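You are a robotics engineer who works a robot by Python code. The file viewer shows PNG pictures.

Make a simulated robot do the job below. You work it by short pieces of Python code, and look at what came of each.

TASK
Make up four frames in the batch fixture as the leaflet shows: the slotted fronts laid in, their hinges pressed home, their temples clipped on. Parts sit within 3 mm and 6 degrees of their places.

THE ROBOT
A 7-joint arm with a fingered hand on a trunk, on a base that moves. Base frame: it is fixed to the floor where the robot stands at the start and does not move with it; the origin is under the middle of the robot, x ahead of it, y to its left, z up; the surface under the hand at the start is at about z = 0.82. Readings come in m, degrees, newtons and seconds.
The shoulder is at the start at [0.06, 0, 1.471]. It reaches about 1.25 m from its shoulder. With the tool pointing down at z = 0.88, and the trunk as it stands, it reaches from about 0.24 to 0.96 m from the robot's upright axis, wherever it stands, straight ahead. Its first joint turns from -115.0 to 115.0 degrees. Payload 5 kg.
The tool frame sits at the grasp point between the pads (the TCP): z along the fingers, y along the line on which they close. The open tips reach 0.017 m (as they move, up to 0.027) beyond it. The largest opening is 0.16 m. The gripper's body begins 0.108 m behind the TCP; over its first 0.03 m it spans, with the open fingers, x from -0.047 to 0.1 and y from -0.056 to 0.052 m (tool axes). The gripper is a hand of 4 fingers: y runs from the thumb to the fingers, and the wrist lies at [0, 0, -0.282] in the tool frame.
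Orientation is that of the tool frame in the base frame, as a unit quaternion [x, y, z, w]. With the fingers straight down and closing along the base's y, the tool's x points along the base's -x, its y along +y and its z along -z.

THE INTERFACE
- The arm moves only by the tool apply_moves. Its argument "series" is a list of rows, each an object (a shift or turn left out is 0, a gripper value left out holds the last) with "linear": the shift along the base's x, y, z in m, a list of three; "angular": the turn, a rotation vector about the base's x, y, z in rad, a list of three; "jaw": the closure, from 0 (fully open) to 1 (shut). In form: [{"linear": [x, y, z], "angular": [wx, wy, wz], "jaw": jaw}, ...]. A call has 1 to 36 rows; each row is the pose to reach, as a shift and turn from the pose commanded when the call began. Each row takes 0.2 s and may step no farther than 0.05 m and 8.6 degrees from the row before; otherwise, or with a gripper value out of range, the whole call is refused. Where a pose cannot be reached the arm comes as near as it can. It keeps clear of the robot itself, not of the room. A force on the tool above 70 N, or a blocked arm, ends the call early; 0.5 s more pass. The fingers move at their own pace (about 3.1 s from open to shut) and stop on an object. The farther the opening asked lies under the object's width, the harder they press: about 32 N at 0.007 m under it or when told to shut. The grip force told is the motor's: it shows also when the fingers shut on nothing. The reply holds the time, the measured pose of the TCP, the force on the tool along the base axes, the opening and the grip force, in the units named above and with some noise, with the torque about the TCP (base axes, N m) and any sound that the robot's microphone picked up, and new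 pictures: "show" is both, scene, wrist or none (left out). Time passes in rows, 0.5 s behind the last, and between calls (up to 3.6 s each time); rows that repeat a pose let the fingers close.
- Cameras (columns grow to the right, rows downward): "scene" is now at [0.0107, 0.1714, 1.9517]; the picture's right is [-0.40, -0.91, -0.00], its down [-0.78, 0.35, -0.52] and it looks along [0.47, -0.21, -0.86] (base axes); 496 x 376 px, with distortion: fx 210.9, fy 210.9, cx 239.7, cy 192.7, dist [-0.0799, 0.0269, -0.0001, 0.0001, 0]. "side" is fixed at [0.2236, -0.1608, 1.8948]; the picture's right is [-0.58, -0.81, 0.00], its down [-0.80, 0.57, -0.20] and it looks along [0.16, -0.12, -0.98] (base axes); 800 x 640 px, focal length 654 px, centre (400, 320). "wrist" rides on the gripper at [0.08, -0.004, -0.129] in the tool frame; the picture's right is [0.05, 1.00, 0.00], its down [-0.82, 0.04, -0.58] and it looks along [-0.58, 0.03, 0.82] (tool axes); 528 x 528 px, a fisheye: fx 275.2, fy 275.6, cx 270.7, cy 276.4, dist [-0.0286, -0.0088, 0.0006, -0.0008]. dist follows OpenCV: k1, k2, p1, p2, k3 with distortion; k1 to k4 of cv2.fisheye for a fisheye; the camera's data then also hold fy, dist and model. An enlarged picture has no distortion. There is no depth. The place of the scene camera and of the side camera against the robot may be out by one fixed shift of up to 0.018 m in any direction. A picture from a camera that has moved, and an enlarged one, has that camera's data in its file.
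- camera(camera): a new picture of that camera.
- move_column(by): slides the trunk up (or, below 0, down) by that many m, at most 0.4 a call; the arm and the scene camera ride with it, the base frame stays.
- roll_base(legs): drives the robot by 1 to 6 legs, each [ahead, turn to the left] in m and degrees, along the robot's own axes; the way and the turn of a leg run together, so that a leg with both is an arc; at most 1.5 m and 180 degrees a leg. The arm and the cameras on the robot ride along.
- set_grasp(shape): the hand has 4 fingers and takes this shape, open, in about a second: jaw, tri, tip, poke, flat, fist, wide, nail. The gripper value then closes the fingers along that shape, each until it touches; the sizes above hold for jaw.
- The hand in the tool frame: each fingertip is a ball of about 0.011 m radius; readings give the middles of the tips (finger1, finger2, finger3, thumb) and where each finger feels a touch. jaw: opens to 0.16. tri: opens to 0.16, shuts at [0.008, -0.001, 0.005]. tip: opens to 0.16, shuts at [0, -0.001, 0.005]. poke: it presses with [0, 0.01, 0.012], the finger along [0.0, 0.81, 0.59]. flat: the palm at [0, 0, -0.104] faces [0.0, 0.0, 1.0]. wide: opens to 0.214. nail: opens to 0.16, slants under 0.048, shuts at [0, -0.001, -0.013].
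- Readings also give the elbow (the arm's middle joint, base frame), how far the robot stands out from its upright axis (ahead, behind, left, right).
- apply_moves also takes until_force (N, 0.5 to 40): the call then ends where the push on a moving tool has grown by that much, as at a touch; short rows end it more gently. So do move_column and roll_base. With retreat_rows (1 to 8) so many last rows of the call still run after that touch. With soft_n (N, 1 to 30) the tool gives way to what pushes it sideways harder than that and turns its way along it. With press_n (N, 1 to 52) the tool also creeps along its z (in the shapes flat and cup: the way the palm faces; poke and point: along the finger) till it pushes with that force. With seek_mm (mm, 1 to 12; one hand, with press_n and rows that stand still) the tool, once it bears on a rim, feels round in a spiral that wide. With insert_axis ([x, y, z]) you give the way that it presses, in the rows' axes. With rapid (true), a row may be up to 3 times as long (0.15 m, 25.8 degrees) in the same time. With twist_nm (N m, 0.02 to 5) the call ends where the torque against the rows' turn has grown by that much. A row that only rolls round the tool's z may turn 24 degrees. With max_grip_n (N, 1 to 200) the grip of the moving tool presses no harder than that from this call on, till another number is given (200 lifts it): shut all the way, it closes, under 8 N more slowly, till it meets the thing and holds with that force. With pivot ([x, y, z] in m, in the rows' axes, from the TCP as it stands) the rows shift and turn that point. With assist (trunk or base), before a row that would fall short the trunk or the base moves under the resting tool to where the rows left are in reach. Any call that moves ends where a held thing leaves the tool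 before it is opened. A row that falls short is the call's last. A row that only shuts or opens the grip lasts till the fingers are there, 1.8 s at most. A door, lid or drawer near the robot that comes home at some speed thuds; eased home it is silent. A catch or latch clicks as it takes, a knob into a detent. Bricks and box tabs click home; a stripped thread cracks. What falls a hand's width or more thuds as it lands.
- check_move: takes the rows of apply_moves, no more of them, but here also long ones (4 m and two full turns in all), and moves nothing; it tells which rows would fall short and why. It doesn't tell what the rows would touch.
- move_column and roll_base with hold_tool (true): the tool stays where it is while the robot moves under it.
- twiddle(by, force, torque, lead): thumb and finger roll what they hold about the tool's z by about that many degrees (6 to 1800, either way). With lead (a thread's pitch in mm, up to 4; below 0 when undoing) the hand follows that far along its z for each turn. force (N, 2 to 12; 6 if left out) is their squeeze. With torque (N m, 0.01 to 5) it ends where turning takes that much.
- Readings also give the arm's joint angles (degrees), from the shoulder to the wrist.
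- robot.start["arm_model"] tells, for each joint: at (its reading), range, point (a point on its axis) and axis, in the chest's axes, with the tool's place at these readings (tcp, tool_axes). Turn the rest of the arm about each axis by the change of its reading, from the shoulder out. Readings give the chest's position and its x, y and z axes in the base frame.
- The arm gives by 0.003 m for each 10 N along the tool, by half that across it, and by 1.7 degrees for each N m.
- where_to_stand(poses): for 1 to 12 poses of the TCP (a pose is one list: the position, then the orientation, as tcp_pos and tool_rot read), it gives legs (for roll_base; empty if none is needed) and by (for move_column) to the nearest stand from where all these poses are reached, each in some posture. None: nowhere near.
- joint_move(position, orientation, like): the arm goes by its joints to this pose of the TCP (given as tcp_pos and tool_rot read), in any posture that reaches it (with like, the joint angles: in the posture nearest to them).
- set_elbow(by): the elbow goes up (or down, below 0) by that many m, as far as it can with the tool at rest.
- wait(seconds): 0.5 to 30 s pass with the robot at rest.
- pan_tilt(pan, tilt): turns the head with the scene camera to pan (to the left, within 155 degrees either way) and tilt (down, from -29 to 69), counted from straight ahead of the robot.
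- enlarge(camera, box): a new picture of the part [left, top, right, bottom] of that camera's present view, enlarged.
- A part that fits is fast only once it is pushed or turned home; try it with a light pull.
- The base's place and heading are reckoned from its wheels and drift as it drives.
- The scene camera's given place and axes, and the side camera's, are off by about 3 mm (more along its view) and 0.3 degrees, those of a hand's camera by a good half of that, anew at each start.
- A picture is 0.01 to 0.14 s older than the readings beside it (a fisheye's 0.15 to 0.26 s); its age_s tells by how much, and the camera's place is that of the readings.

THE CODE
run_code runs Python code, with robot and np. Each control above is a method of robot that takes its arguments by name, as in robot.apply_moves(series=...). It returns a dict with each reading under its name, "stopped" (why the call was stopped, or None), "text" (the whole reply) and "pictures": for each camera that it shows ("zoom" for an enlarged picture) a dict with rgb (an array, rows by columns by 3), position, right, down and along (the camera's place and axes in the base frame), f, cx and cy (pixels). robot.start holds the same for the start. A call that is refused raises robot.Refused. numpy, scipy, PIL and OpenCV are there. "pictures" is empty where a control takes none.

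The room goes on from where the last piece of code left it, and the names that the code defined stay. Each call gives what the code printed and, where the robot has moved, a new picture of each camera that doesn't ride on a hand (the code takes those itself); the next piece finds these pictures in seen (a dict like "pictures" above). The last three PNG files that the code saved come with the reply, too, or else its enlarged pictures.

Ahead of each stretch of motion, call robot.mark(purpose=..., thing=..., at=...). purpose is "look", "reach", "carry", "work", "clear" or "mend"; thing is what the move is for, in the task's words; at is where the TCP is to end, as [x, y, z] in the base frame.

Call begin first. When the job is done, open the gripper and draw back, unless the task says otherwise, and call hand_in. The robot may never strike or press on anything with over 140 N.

Request:
begin()

```text
The code runs in /workdir/runs/start0.
clock: 0.0
tcp_pos: [0.3676, -0.6422, 1.0704]
tool_rot: [0.0, 1.0, 0.0, 0.001]
ft_force: [0.1, 0.2, 0.1]
moment: [0.02, 0.03, 0.03]
gripper_width: 0.1602
gripper_force: 0.0
shape: jaw
fingertips: [[0.0302, 0.0899, 0.0072], [-0.0002, 0.09, 0.0073], [-0.0298, 0.0901, 0.0073], [0.001, -0.0921, 0.0045]]
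joint angles: [77.4, 56.8, 18.5, 93.4, -27.9, 34.4, -133.4]
elbow: [0.1673, -0.427, 1.7099]
trunk travel left (down, up): [-0.826, 0.164]
robot x, y, heading: [-0.0003, 0.001, -0.0]
stands out: [0.437, 0.31, 0.35, 0.75]
chest position: [0.0006, 0.0002, 1.47]
chest axes: [[1.0, 0.0, 0.0], [0.0, 1.0, 0.0002], [0.0, -0.0002, 1.0]]
head pan, tilt: [-23.9, 58.9]
at 0 s; pictures: scene, side
```

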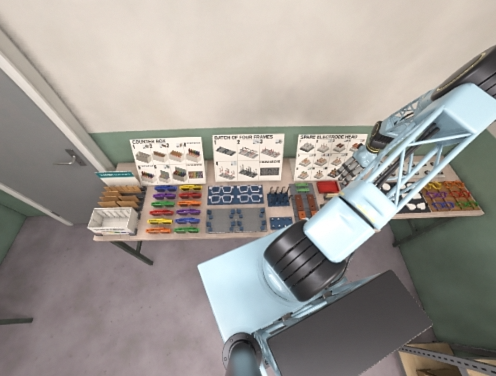

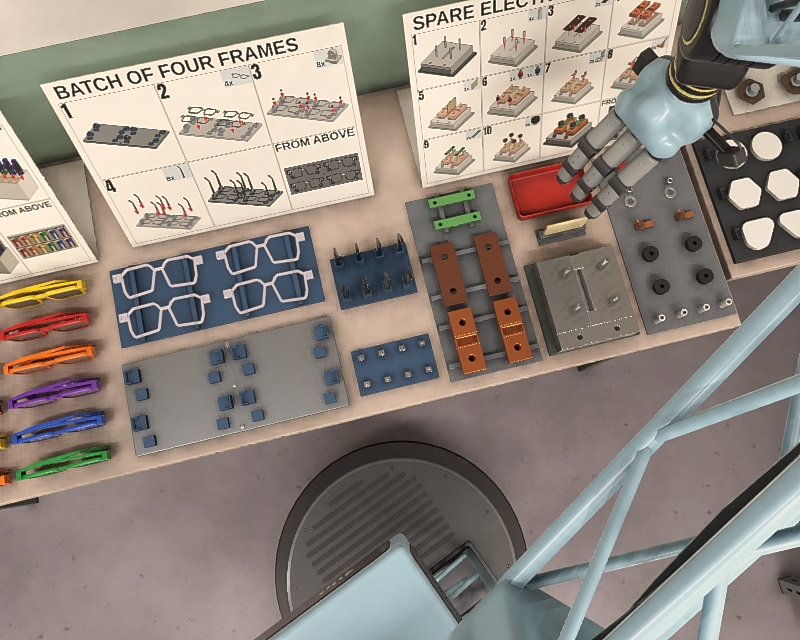

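```python
from PIL import Image
import cv2
def sv(p,name):
    Image.fromarray(np.asarray(p['rgb']).astype(np.uint8)).save(name)
print(robot.start.keys())
print({k:v for k,v in robot.start['pictures']['side'].items() if k!='rgb'})
r=robot.enlarge(camera='side',box=[40,20,380,250]); z=r['pictures']['zoom']; print(z['rgb'].shape,{k:v for k,v in z.items() if k!='rgb'}); sv(z,'a.png')
r=robot.enlarge(camera='side',box=[100,215,360,465]); sv(r['pictures']['zoom'],'b.png')
r=robot.enlarge(camera='side',box=[310,220,460,410]); sv(r['pictures']['zoom'],'c.png')
print(robot.start['arm_model'])
```

```text
dict_keys(['stopped', 'text', 'clock', 'tcp_pos', 'tool_rot', 'ft_force', 'moment', 'gripper_width', 'gripper_force', 'shape', 'fingertips', 'joint angles', 'elbow', 'trunk travel left (down, up)', 'robot x, y, heading', 'stands out', 'chest position', 'chest axes', 'head pan, tilt', 'pictures', 'arm_model'])
{'position': array([ 0.2236, -0.1608,  1.8948]), 'right': array([-0.5795, -0.8149,  0.    ]), 'down': array([-0.7983,  0.5677, -0.2011]), 'along': array([ 0.1639, -0.1166, -0.9796]), 'f': 654.5, 'cx': 400.0, 'cy': 320.0, 'age_s': 0.062}
(640, 800, 3) {'position': array([ 0.2236, -0.1608,  1.8948]), 'right': array([-0.5795, -0.8149,  0.    ]), 'down': array([-0.7983,  0.5677, -0.2011]), 'along': array([ 0.1639, -0.1166, -0.9796]), 'f': 1539.9, 'cx': 847.1, 'cy': 752.9, 'age_s': 0.062}
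{'at': [77.41, 56.81, 18.48, 93.39, -27.9, 34.4, -133.44], 'range': [[-112.0, 112.0], [-18.0, 155.0], [-147.0, 147.0], [2.0, 147.0], [-164.0, 164.0], [-115.0, 115.0], [-172.0, 172.0]], 'point': [[0.06, 0.0003, -0.0999], [0.06, 0.0003, 0.0001], [0.0873, -0.122, 0.0821], [0.1693, -0.4262, 0.2391], [0.2388, -0.5199, 0.1391], [0.3676, -0.6417, -0.1192], [0.3677, -0.6417, -0.1892]], 'axis': [[0.0, -0.0002, -1.0], [0.9759, 0.218, 0.0], [0.1824, -0.8166, 0.5476], [0.8878, 0.3762, 0.2652], [0.411, -0.3887, -0.8246], [0.6877, 0.726, 0.0006], [0.0011, -0.0002, -1.0]], 'slides': [False, False, False, False, False, False, False], 'tcp': [0.3679, -0.6418, -0.401], 'tool_axes': [[-1.0, 0.0002, -0.0011], [0.0002, 1.0, -0.0002], [0.0011, -0.0002, -1.0]]}
at 0 s; pictures: a.png, b.png, c.png
```

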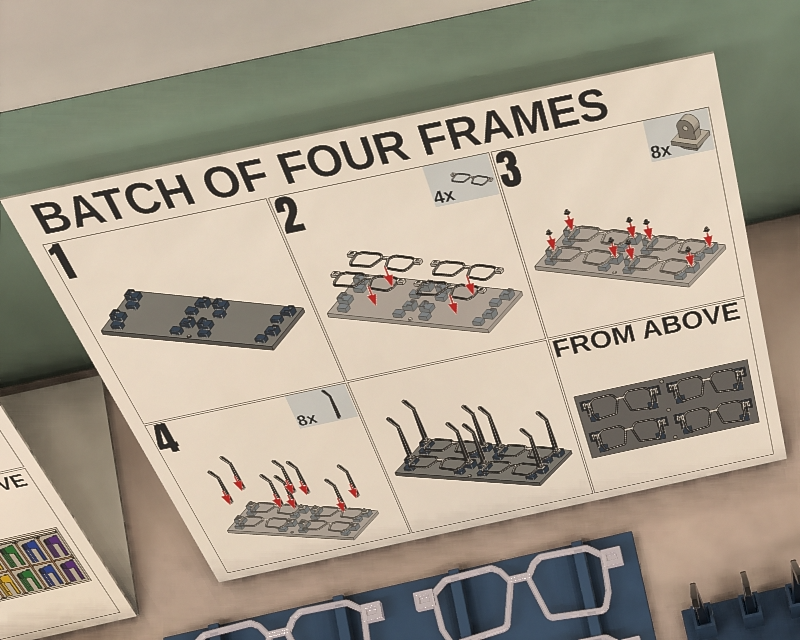

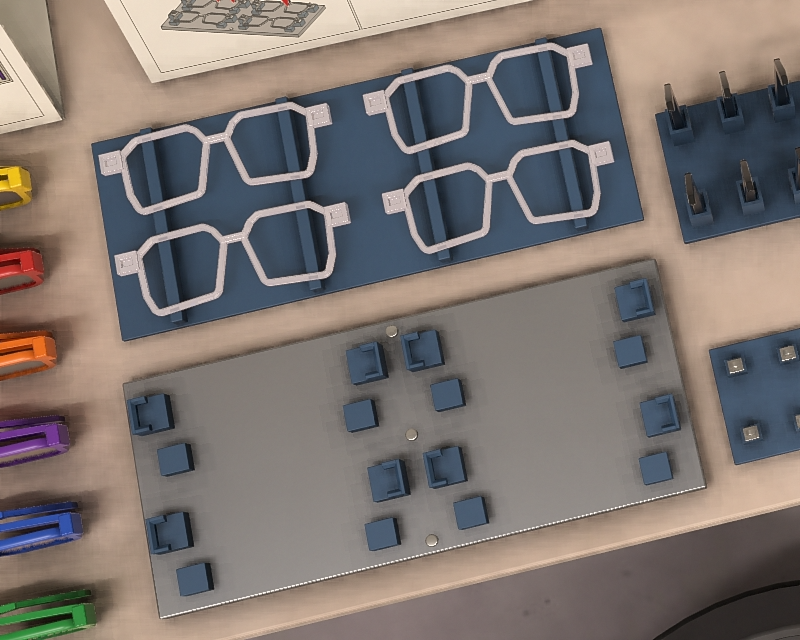

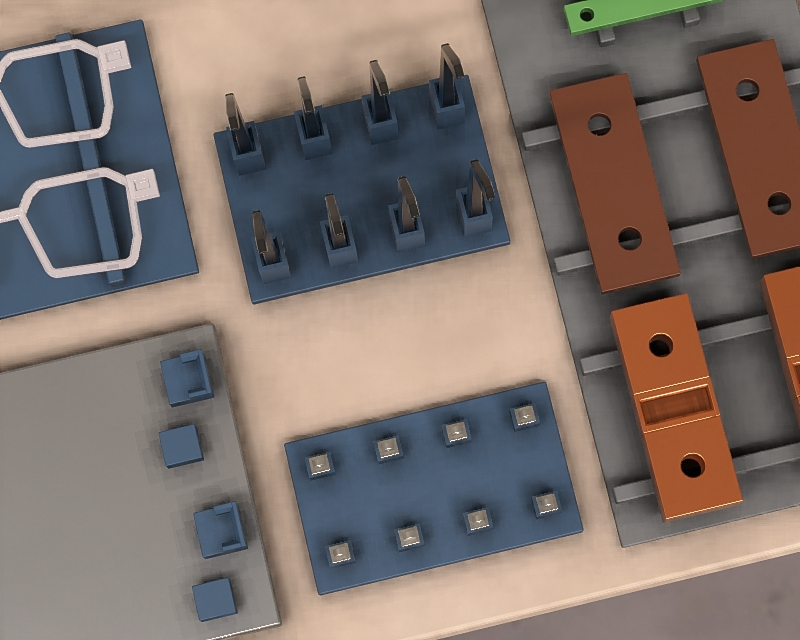

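```python
def zoom(box,name=None,cam='side'):
    r=robot.enlarge(camera=cam,box=box); z=r['pictures']['zoom']
    if name: sv(z,name)
    return z
zoom([255,35,365,135],'a.png');zoom([270,125,375,210],'b.png');zoom([190,145,295,230],'c.png');
```

```text
at 0 s; pictures: a.png, b.png, c.png
```

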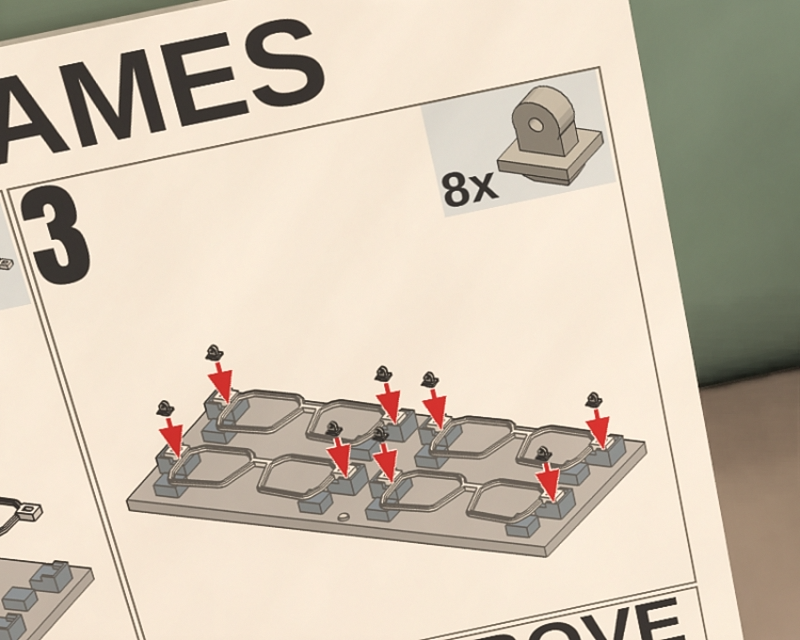

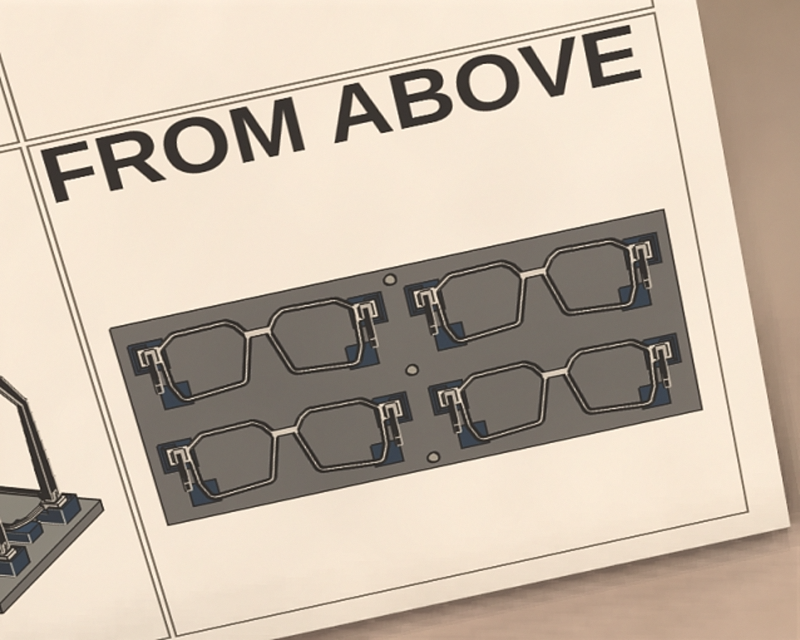

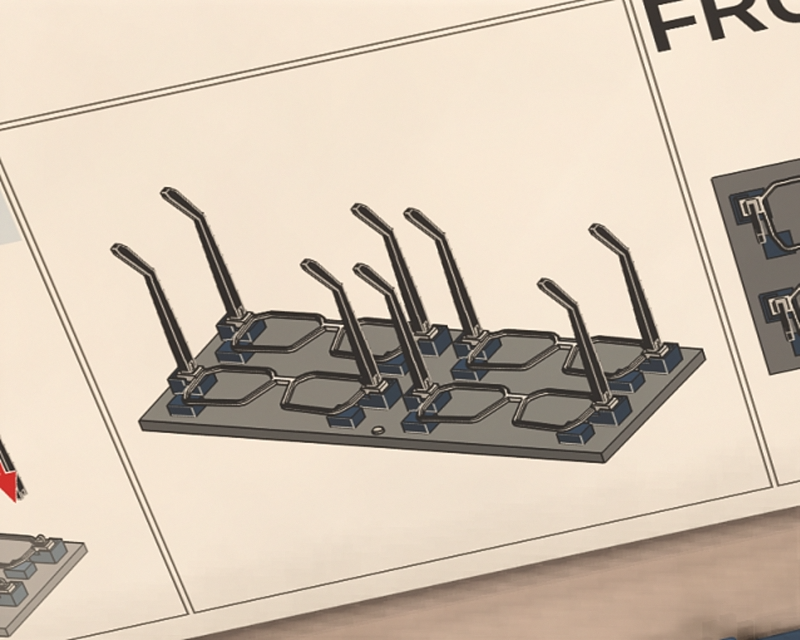

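```python
zoom([105,160,215,245],'a.png');zoom([165,65,275,155],'b.png');zoom([70,100,180,175],'c.png');
```

```text
at 0 s; pictures: a.png, b.png, c.png
```

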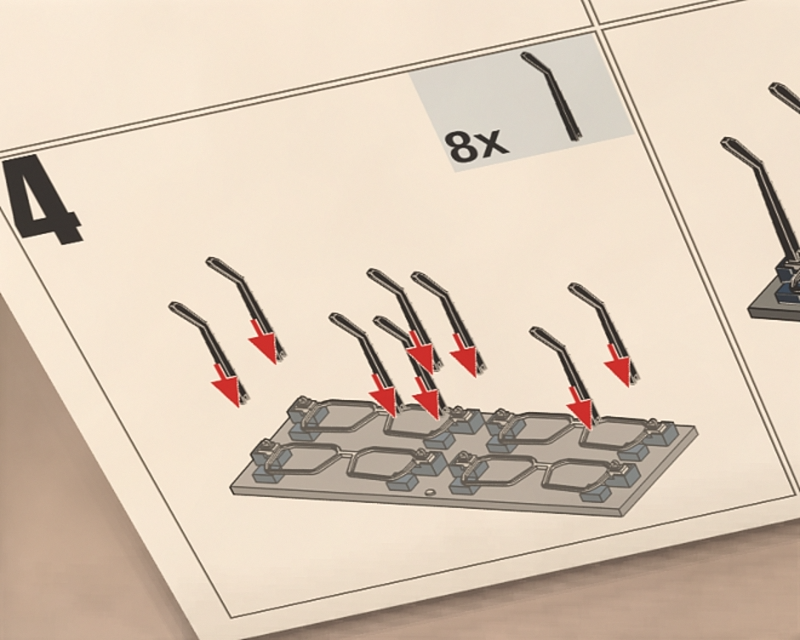

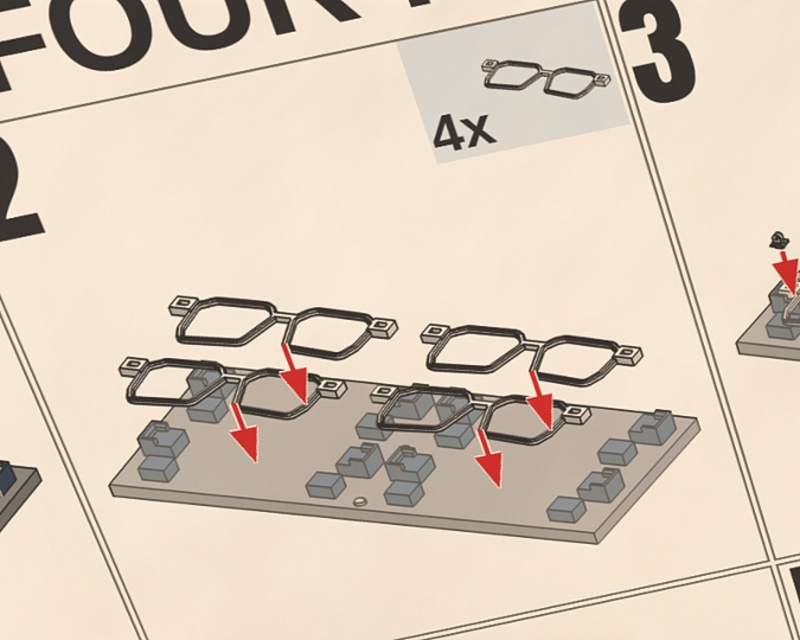

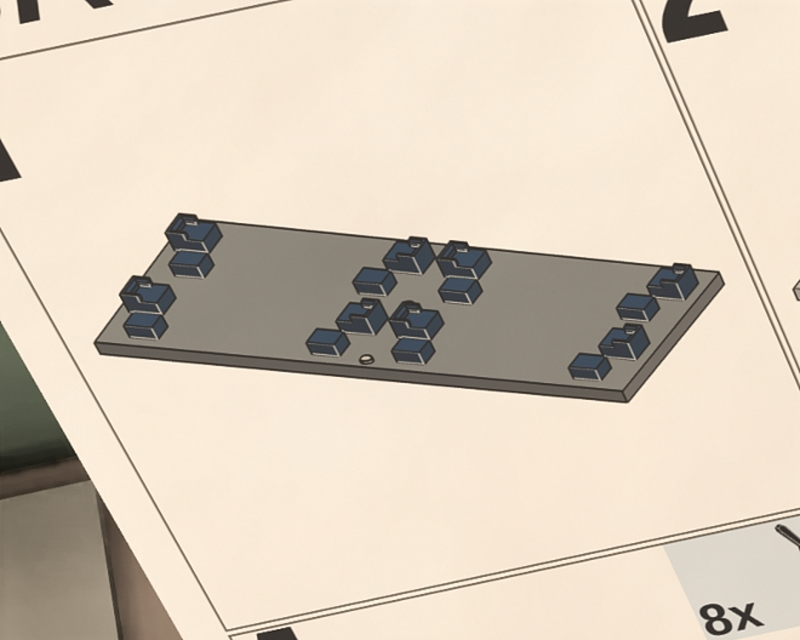

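```python
zoom([350,330,445,400],'a.png');zoom([325,225,425,315],'b.png');zoom([195,330,280,440],'c.png');
```

```text
at 0 s; pictures: a.png, b.png, c.png
```

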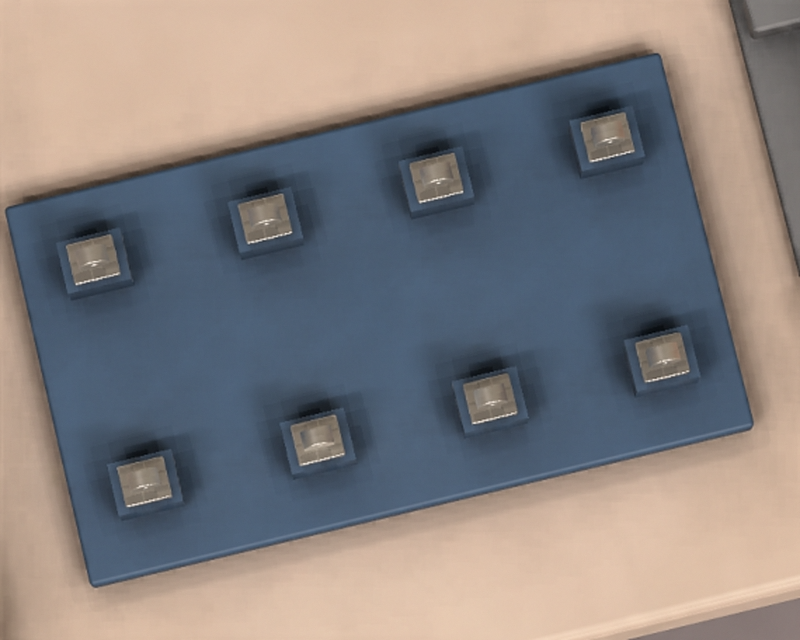

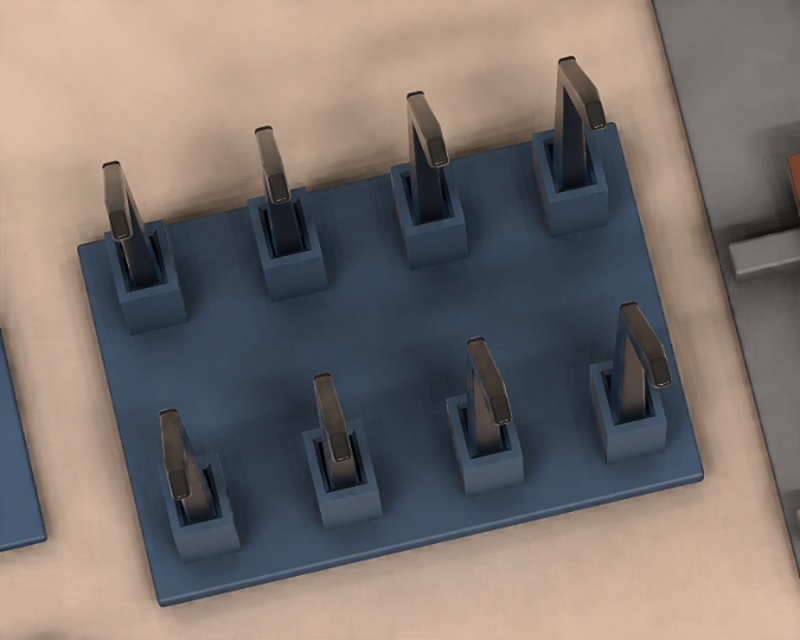

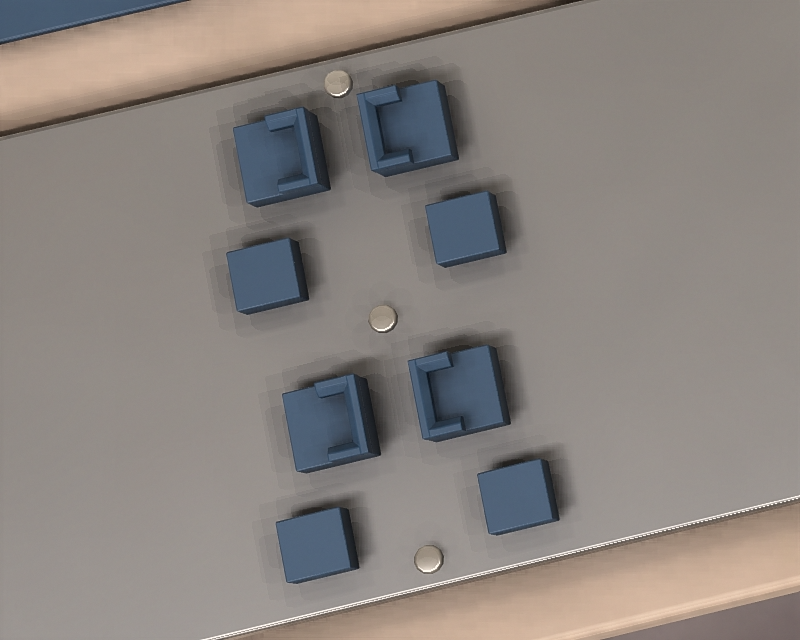

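```python
z=zoom([200,175,300,245],'a.png','scene');print({k:v for k,v in z.items() if k!='rgb'});zoom([255,180,305,235],'b.png','scene');
r=robot.camera(camera='wrist'); p=r['pictures']['wrist']; sv(p,'c.png'); print({k:v for k,v in p.items() if k!='rgb'})
```

```text
{'position': array([0.0107, 0.1714, 1.9517]), 'right': array([-4.047e-01, -9.144e-01, -2.000e-04]), 'down': array([-0.7828,  0.3466, -0.5169]), 'along': array([ 0.4727, -0.2091, -0.856 ]), 'f': 1036.0, 'cx': 196.5, 'cy': 101.5, 'age_s': 0.021}
{'position': array([ 0.2874, -0.6462,  1.1983]), 'right': array([-5.230e-02,  9.987e-01, -4.000e-04]), 'down': array([0.8142, 0.0428, 0.579 ]), 'along': array([ 0.5782,  0.03  , -0.8153]), 'f': 275.2, 'cx': 270.7, 'cy': 276.4, 'fy': 275.6, 'dist': array([-0.0286, -0.0088,  0.0006, -0.0008]), 'model': 'fisheye', 'age_s': 0.216}
at 0 s; pictures: a.png, b.png, c.png
```

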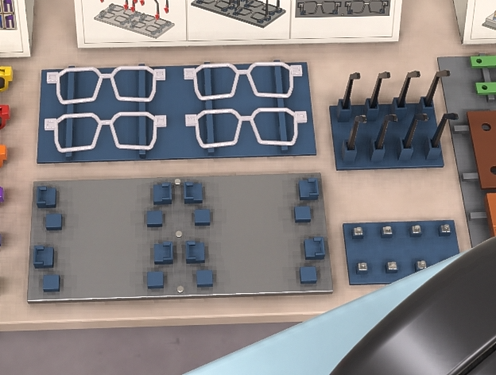

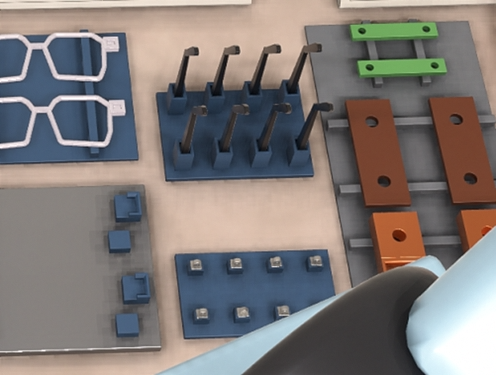

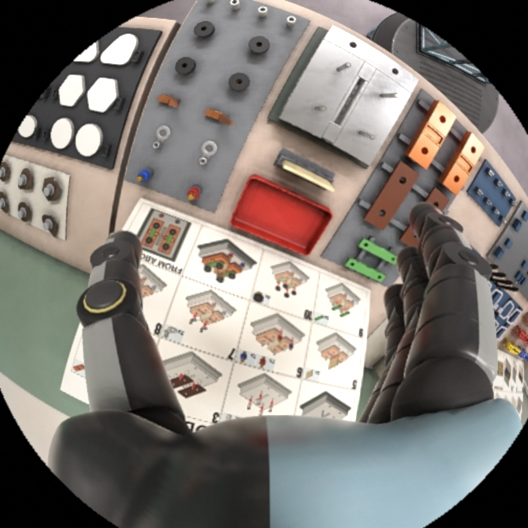

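```python
from scipy.spatial.transform import Rotation as Rot
def ray(p,u,v):
    f=p['f']; fy=p.get('fy',f)
    x=(u-p['cx'])/f; y=(v-p['cy'])/fy
    if p.get('model')=='fisheye':
        td=np.hypot(x,y); k=p['dist']; t=td
        for i in range(20): t=td/(1+k[0]*t**2+k[1]*t**4+k[2]*t**6+k[3]*t**8)
        s=np.sin(t)/max(td,1e-9); d=np.array(p['right'])*x*s+np.array(p['down'])*y*s+np.array(p['along'])*np.cos(t)
    else:
        d=np.array(p['right'])*x+np.array(p['down'])*y+np.array(p['along'])
    return np.array(p['position']),d/np.linalg.norm(d)
def hit(p,u,v,z):
    o,d=ray(p,u,v); return o+d*(z-o[2])/d[2]
def proj(p,P):
    P=np.asarray(P,float); q=P-np.array(p['position'])
    x=q@np.array(p['right']); y=q@np.array(p['down']); z=q@np.array(p['along'])
    f=p['f']; fy=p.get('fy',f)
    if p.get('model')=='fisheye':
        r=np.hypot(x,y); t=np.arctan2(r,z); k=p['dist']; td=t*(1+k[0]*t**2+k[1]*t**4+k[2]*t**6+k[3]*t**8)
        s=td/np.maximum(r,1e-9); return np.stack([p['cx']+f*x*s,p['cy']+fy*y*s],-1)
    return np.stack([p['cx']+f*x/z,p['cy']+fy*y/z],-1)
def tri(obs):
    A=np.zeros((3,3));b=np.zeros(3); rs=[]
    for p,u,v in obs:
        o,d=ray(p,u,v); M=np.eye(3)-np.outer(d,d); A+=M;b+=M@o; rs.append((o,M))
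    X=np.linalg.solve(A,b); return X,[round(float(np.linalg.norm(M@(X-o)))*1000,2) for o,M in rs]
S1=zoom([100,215,360,465]); S2=zoom([310,220,460,410]); C1=zoom([200,175,300,245],cam='scene')
pairs={'fix FL':((S1,159,616),(C1,27,300)),'fix FR':((S1,706,486),(C1,333,290)),'fix BL':((S1,123,383),(C1,35,180)),'fix BR':((S1,655,260),(C1,322,173)),
'pin mid':((S1,411.5,434.5),(C1,178.5,233.5)),'pin front':((S1,431.5,540),(C1,180,289)),'pin back':((S1,391.5,331),(C1,177.5,182)),
'tray BL':((S1,92,143),(C1,41,69)),'tray BR':((S1,602,29),(C1,306,62)),'tray FL':((S1,122,339),(C1,37,161)),'tray FR':((S1,643,218),(C1,316,153)),
'hingeBL':((S2,319,463),(C1,358,231)),'hingeBR':((S2,525,414),(C1,445,228))}
for k,v in pairs.items(): print(k,*[np.round(a,4) for a in tri(v)])
```

```text
fix FL [0.4632 0.1795 0.8411] [0.18 0.18]
fix FR [ 0.3338 -0.1399  0.8425] [0.27 0.27]
fix BL [0.5981 0.1219 0.8486] [0.26 0.26]
fix BR [ 0.47   -0.1954  0.8454] [0.77 0.77]
pin mid [ 0.467  -0.0077  0.8444] [0.13 0.13]
pin front [0.4047 0.0175 0.8432] [0.02 0.02]
pin back [ 0.5296 -0.0329  0.8436] [0.46 0.46]
tray BL [0.7518 0.0614 0.8359] [0.26 0.26]
tray BR [ 0.624  -0.2546  0.8352] [0.54 0.54]
tray FL [0.6265 0.1106 0.8391] [0.12 0.12]
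tray FR [ 0.5003 -0.2047  0.8365] [0.03 0.03]
hingeBL [ 0.3849 -0.1984  0.8471] [0.2 0.2]
hingeBR [ 0.3472 -0.2927  0.8469] [0.07 0.07]
at 0 s; pictures: 017_zoom.png, 018_zoom.png, 019_zoom.png
```

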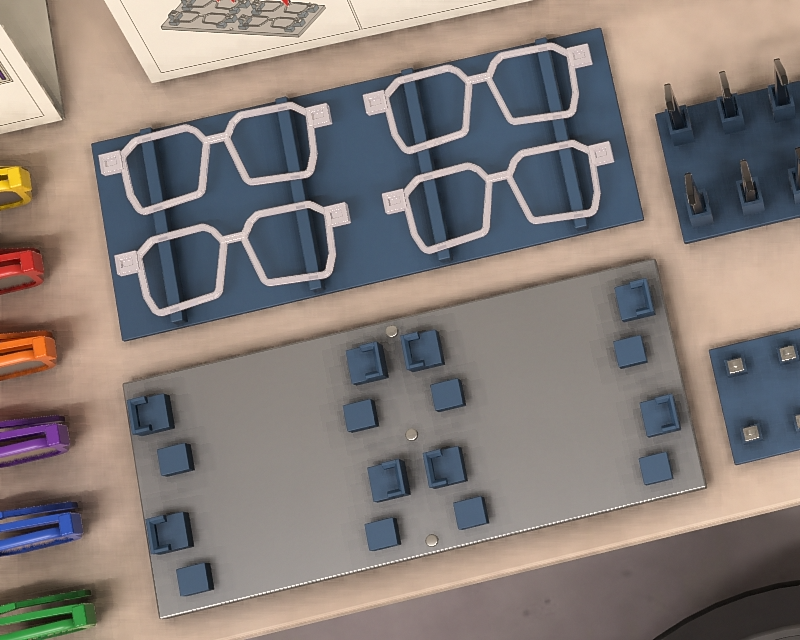

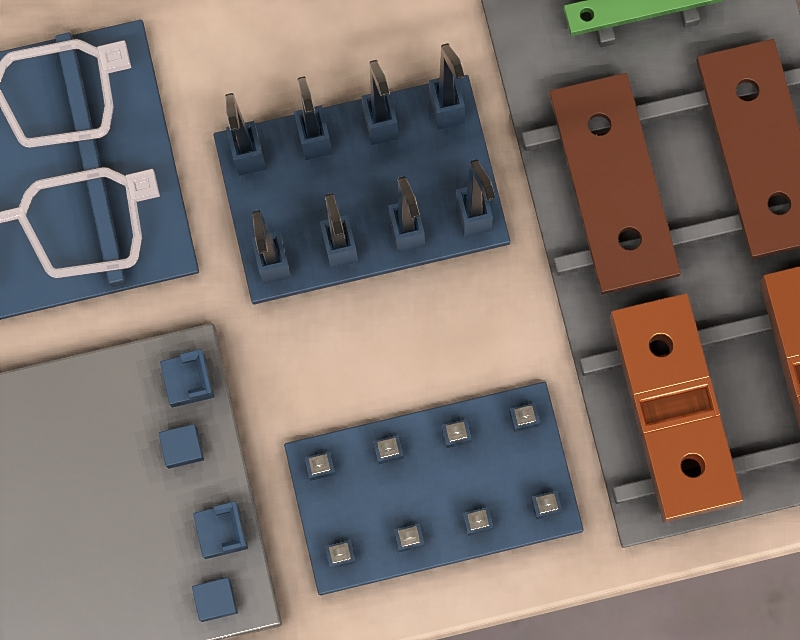

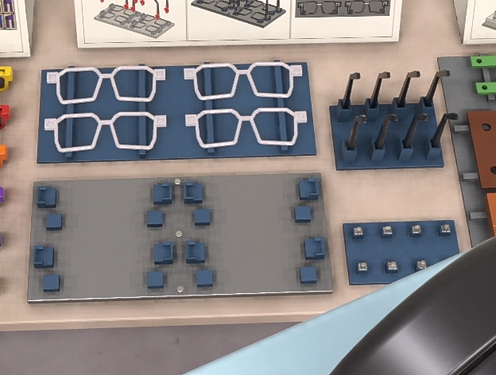

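```python
ang=np.radians(-22.0)
V=np.array([np.cos(ang),np.sin(ang),0]); U=np.array([np.sin(ang),-np.cos(ang),0]); Z=np.array([0,0,1.])
O=np.array([0.467,-0.0077,0])
def W(u,v,z): return O+u*U+v*V+z*Z
def B(P):
    P=np.asarray(P,float); return np.array([(P-O)@U,(P-O)@V,P[2]])
def tiles(x0,y0,x1,y1):
    T=[]
    for y in range(y0,y1,95):
        for x in range(x0,x1,120):
            T.append(zoom([x,y,x+133,y+106]))
    return T
def ortho(T,u0,u1,v0,v1,z,res=0.0002,grid=0.01,name=None,lab=True):
    if isinstance(T,dict): T=[T]
    us=np.arange(u0,u1,res)+res/2; vs=np.arange(v1,v0,-res)-res/2
    uu,vv=np.meshgrid(us,vs)
    P=O+uu[...,None]*U+vv[...,None]*V+z*Z
    out=np.zeros(uu.shape+(3,),np.uint8); best=np.zeros(uu.shape)
    for p in T:
        q=proj(p,P).astype(np.float32); h,w=p['rgb'].shape[:2]
        m=np.minimum(np.minimum(q[...,0],w-1-q[...,0]),np.minimum(q[...,1],h-1-q[...,1]))
        im=cv2.remap(np.asarray(p['rgb']).astype(np.uint8),q[...,0]-PXO,q[...,1]-PXO,cv2.INTER_CUBIC)
        s=m>best; out[s]=im[s]; best[s]=m[s]
    raw=out.copy()
    if grid:
        for g in np.arange(np.ceil(u0/grid),u1/grid):
            x=int(round((g*grid-u0)/res)); cv2.line(out,(x,0),(x,8),(255,255,0),1)
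            if lab: cv2.putText(out,'%d'%round(g*grid*1000),(x-12,20),0,0.35,(255,255,0),1)
            for h_ in np.arange(np.ceil(v0/grid),v1/grid):
                y=int(round((v1-h_*grid)/res)); cv2.circle(out,(x,y),1,(255,0,0),-1)
        for g in np.arange(np.ceil(v0/grid),v1/grid):
            y=int(round((v1-g*grid)/res)); cv2.line(out,(0,y),(8,y),(255,255,0),1)
            if lab: cv2.putText(out,'%d'%round(g*grid*1000),(10,y+4),0,0.35,(255,255,0),1)
    if name: Image.fromarray(out).save(name)
    return raw
PXO=0.5
T0=tiles(100,210,460,470)
ortho(T0,-0.19,0.01,0.08,0.25,0.85,0.0002,name='a.png');
ortho(T0,-0.19,0.03,-0.085,0.085,0.856,0.0002,name='b.png');
ortho(T0,0.16,0.36,-0.085,0.2,0.85,0.00025,name='c.png');
```

```text
at 0 s; pictures: a.png, b.png, c.png
```

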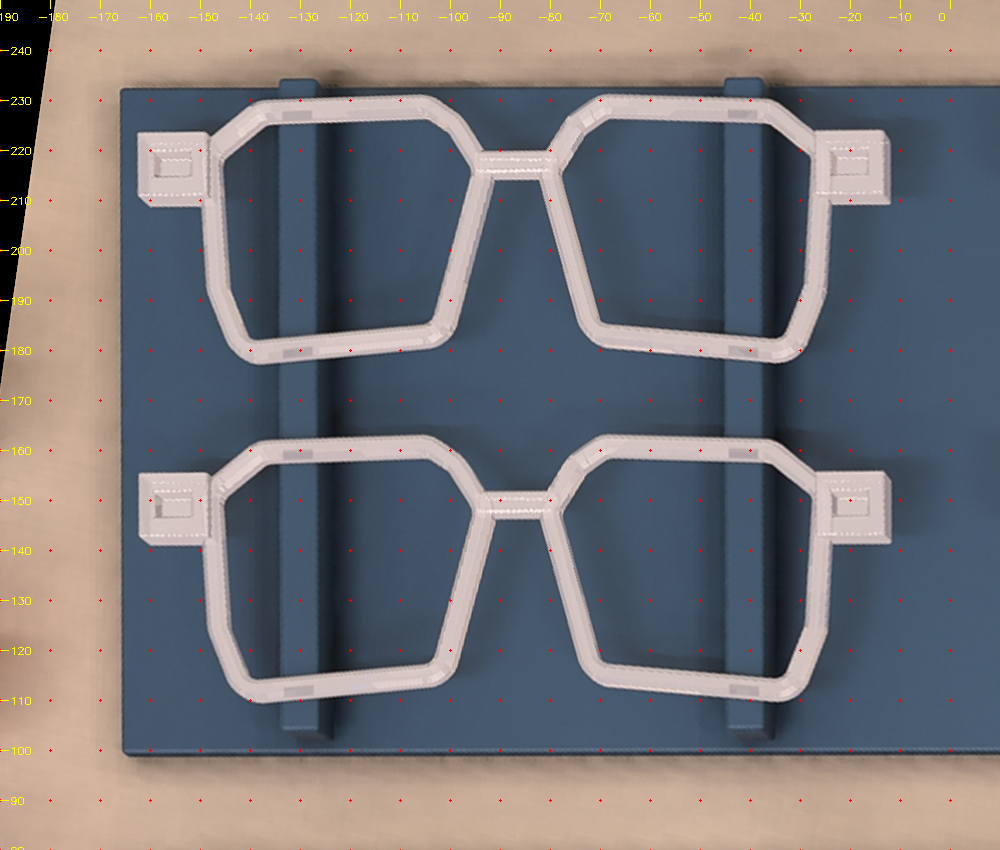

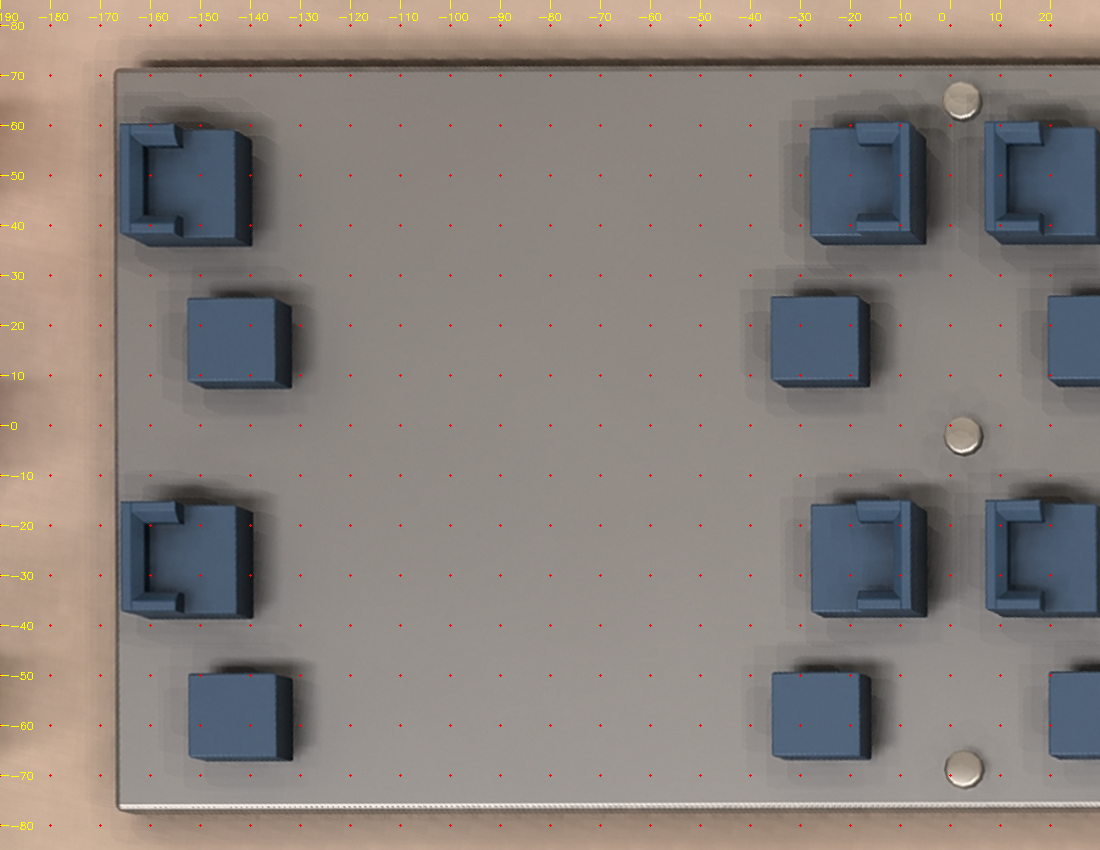

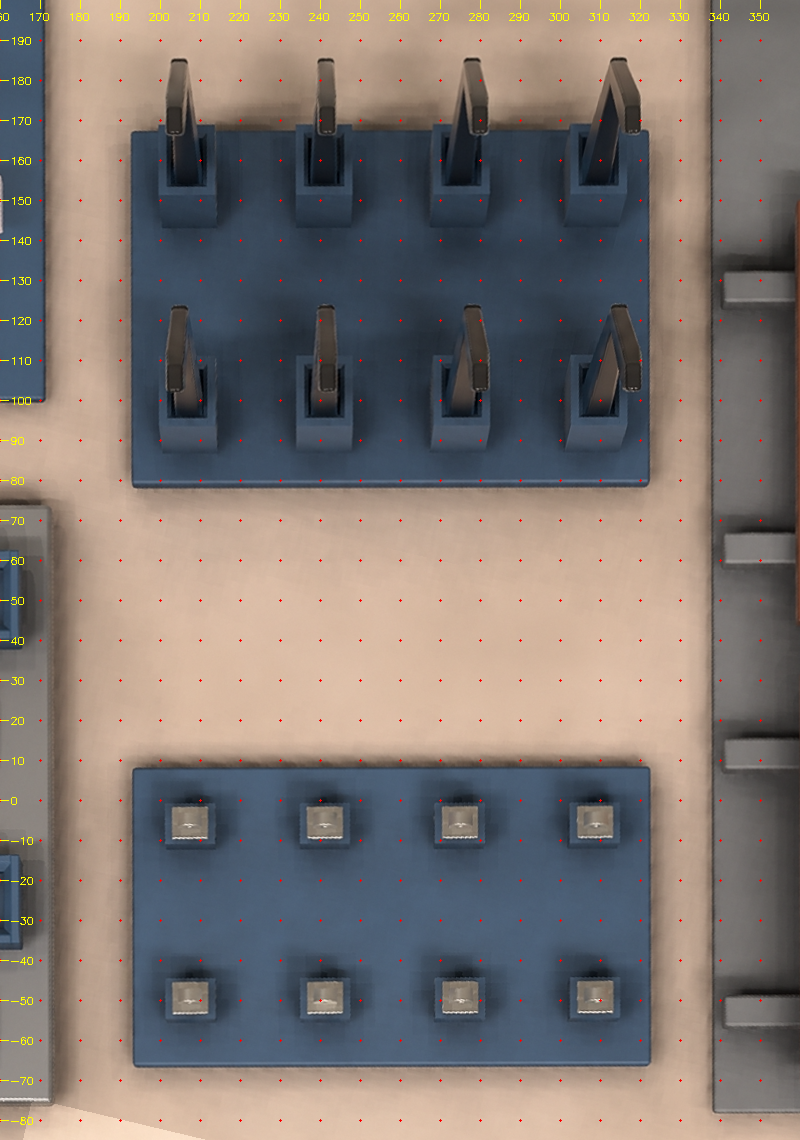

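```python
ortho(T0,0.195,0.255,-0.02,0.01,0.85,0.00006,grid=0.005,name='a.png');
ortho(T0,-0.035,0.035,0.135,0.165,0.85,0.00007,grid=0.005,name='b.png');
a=zoom([318,42,350,68]);b=zoom([160,162,192,188]);c=zoom([215,180,255,212]);d=zoom([285,168,325,200])
Image.fromarray(np.vstack([np.hstack([a['rgb'],b['rgb']]),np.hstack([c['rgb'],d['rgb']])]).astype(np.uint8)).save('c.png')
```

```text
at 0 s; pictures: a.png, b.png, c.png
```

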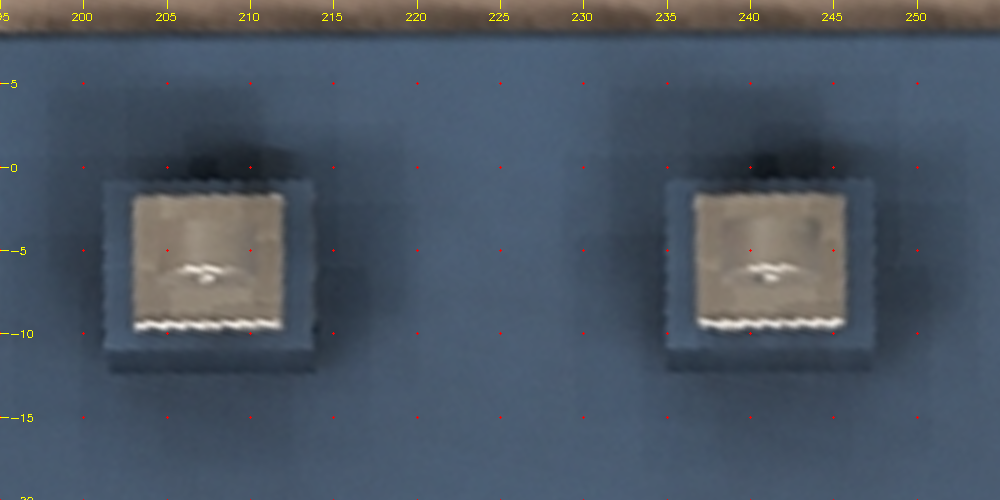

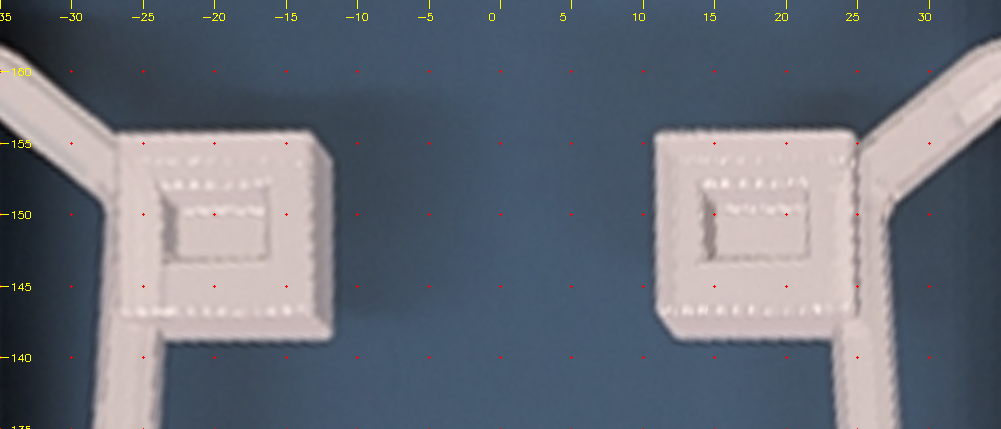

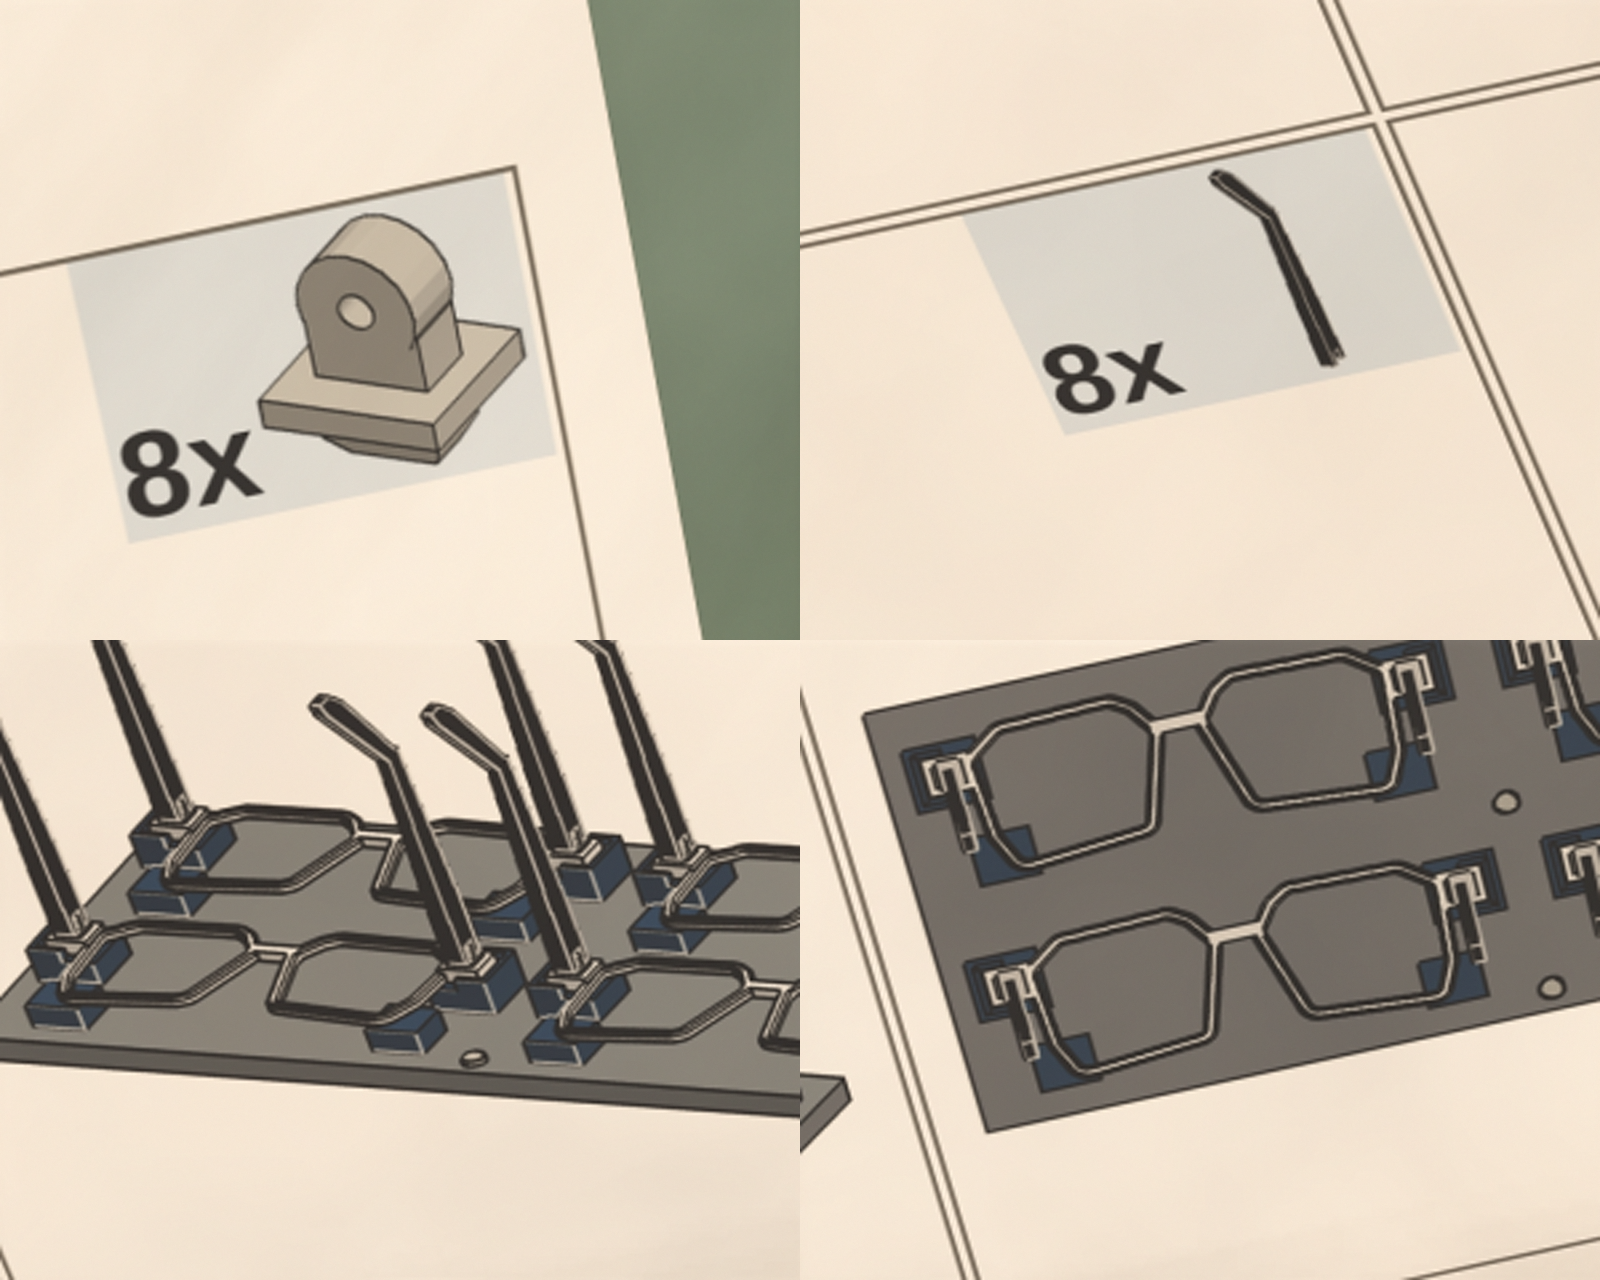

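```python
a=zoom([70,200,170,300],cam='wrist');b=zoom([385,185,485,285],cam='wrist')
print({k:v for k,v in a.items() if k!='rgb'},a['rgb'].shape)
Image.fromarray(np.hstack([a['rgb'],b['rgb']]).astype(np.uint8)).save('a.png')
H1=zoom([540,110,680,230],'b.png')
H2=zoom([325,130,395,200],'c.png','scene')
print(robot.start['text'])
```

```text
{'position': array([ 0.2874, -0.6462,  1.1983]), 'right': array([-5.230e-02,  9.987e-01, -4.000e-04]), 'down': array([0.8142, 0.0428, 0.579 ]), 'along': array([ 0.5782,  0.03  , -0.8153]), 'f': 923.8, 'cx': 884.5, 'cy': 381.9, 'age_s': 0.216} (528, 528, 3)
clock: 0.0
tcp_pos: [0.3676, -0.6422, 1.0704]
tool_rot: [0.0, 1.0, 0.0, 0.001]
ft_force: [0.1, 0.2, 0.1]
moment: [0.02, 0.03, 0.03]
gripper_width: 0.1602
gripper_force: 0.0
shape: jaw
fingertips: [[0.0302, 0.0899, 0.0072], [-0.0002, 0.09, 0.0073], [-0.0298, 0.0901, 0.0073], [0.001, -0.0921, 0.0045]]
joint angles: [77.4, 56.8, 18.5, 93.4, -27.9, 34.4, -133.4]
elbow: [0.1673, -0.427, 1.7099]
trunk travel left (down, up): [-0.826, 0.164]
robot x, y, heading: [-0.0003, 0.001, -0.0]
stands out: [0.437, 0.31, 0.35, 0.75]
chest position: [0.0006, 0.0002, 1.47]
chest axes: [[1.0, 0.0, 0.0], [0.0, 1.0, 0.0002], [0.0, -0.0002, 1.0]]
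head pan, tilt: [-23.9, 58.9]
at 0 s; pictures: a.png, b.png, c.png
```

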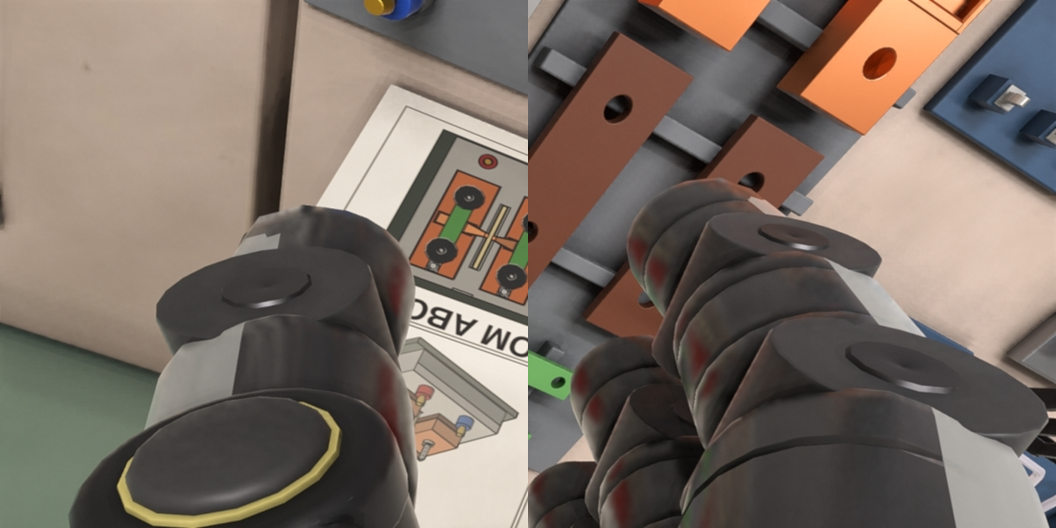

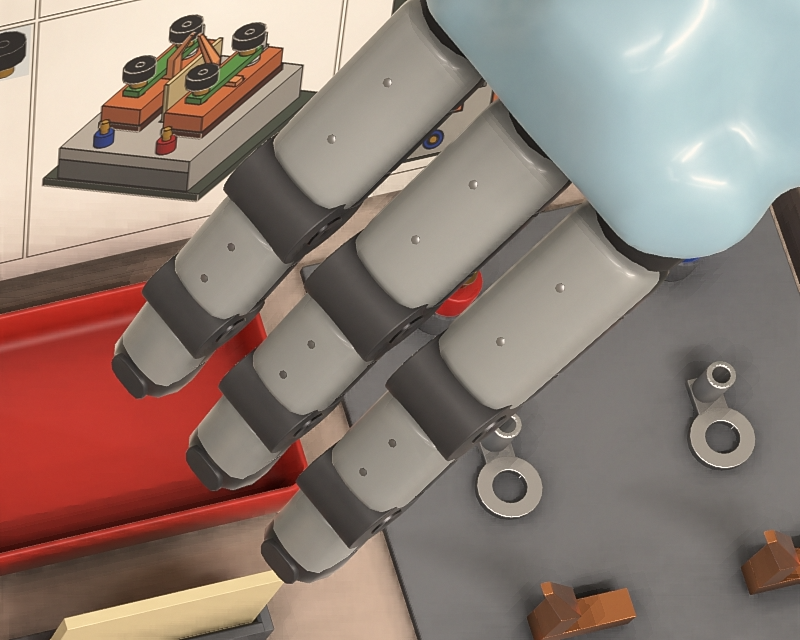

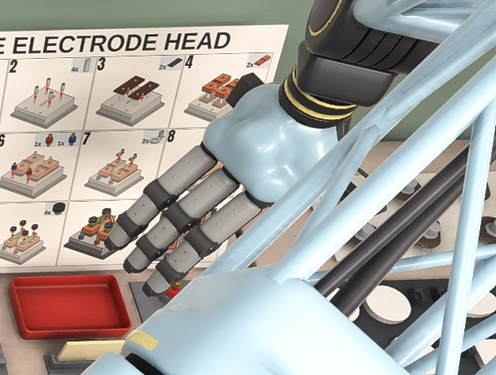

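```python
Wa=zoom([370,90,528,248],'a.png','wrist')
Wb=zoom([130,20,330,220],'b.png','wrist')
Sb=zoom([500,150,760,360],'c.png')
Cb=zoom([290,175,390,250],None,'scene')
```

```text
at 0 s; pictures: a.png, b.png, c.png
```

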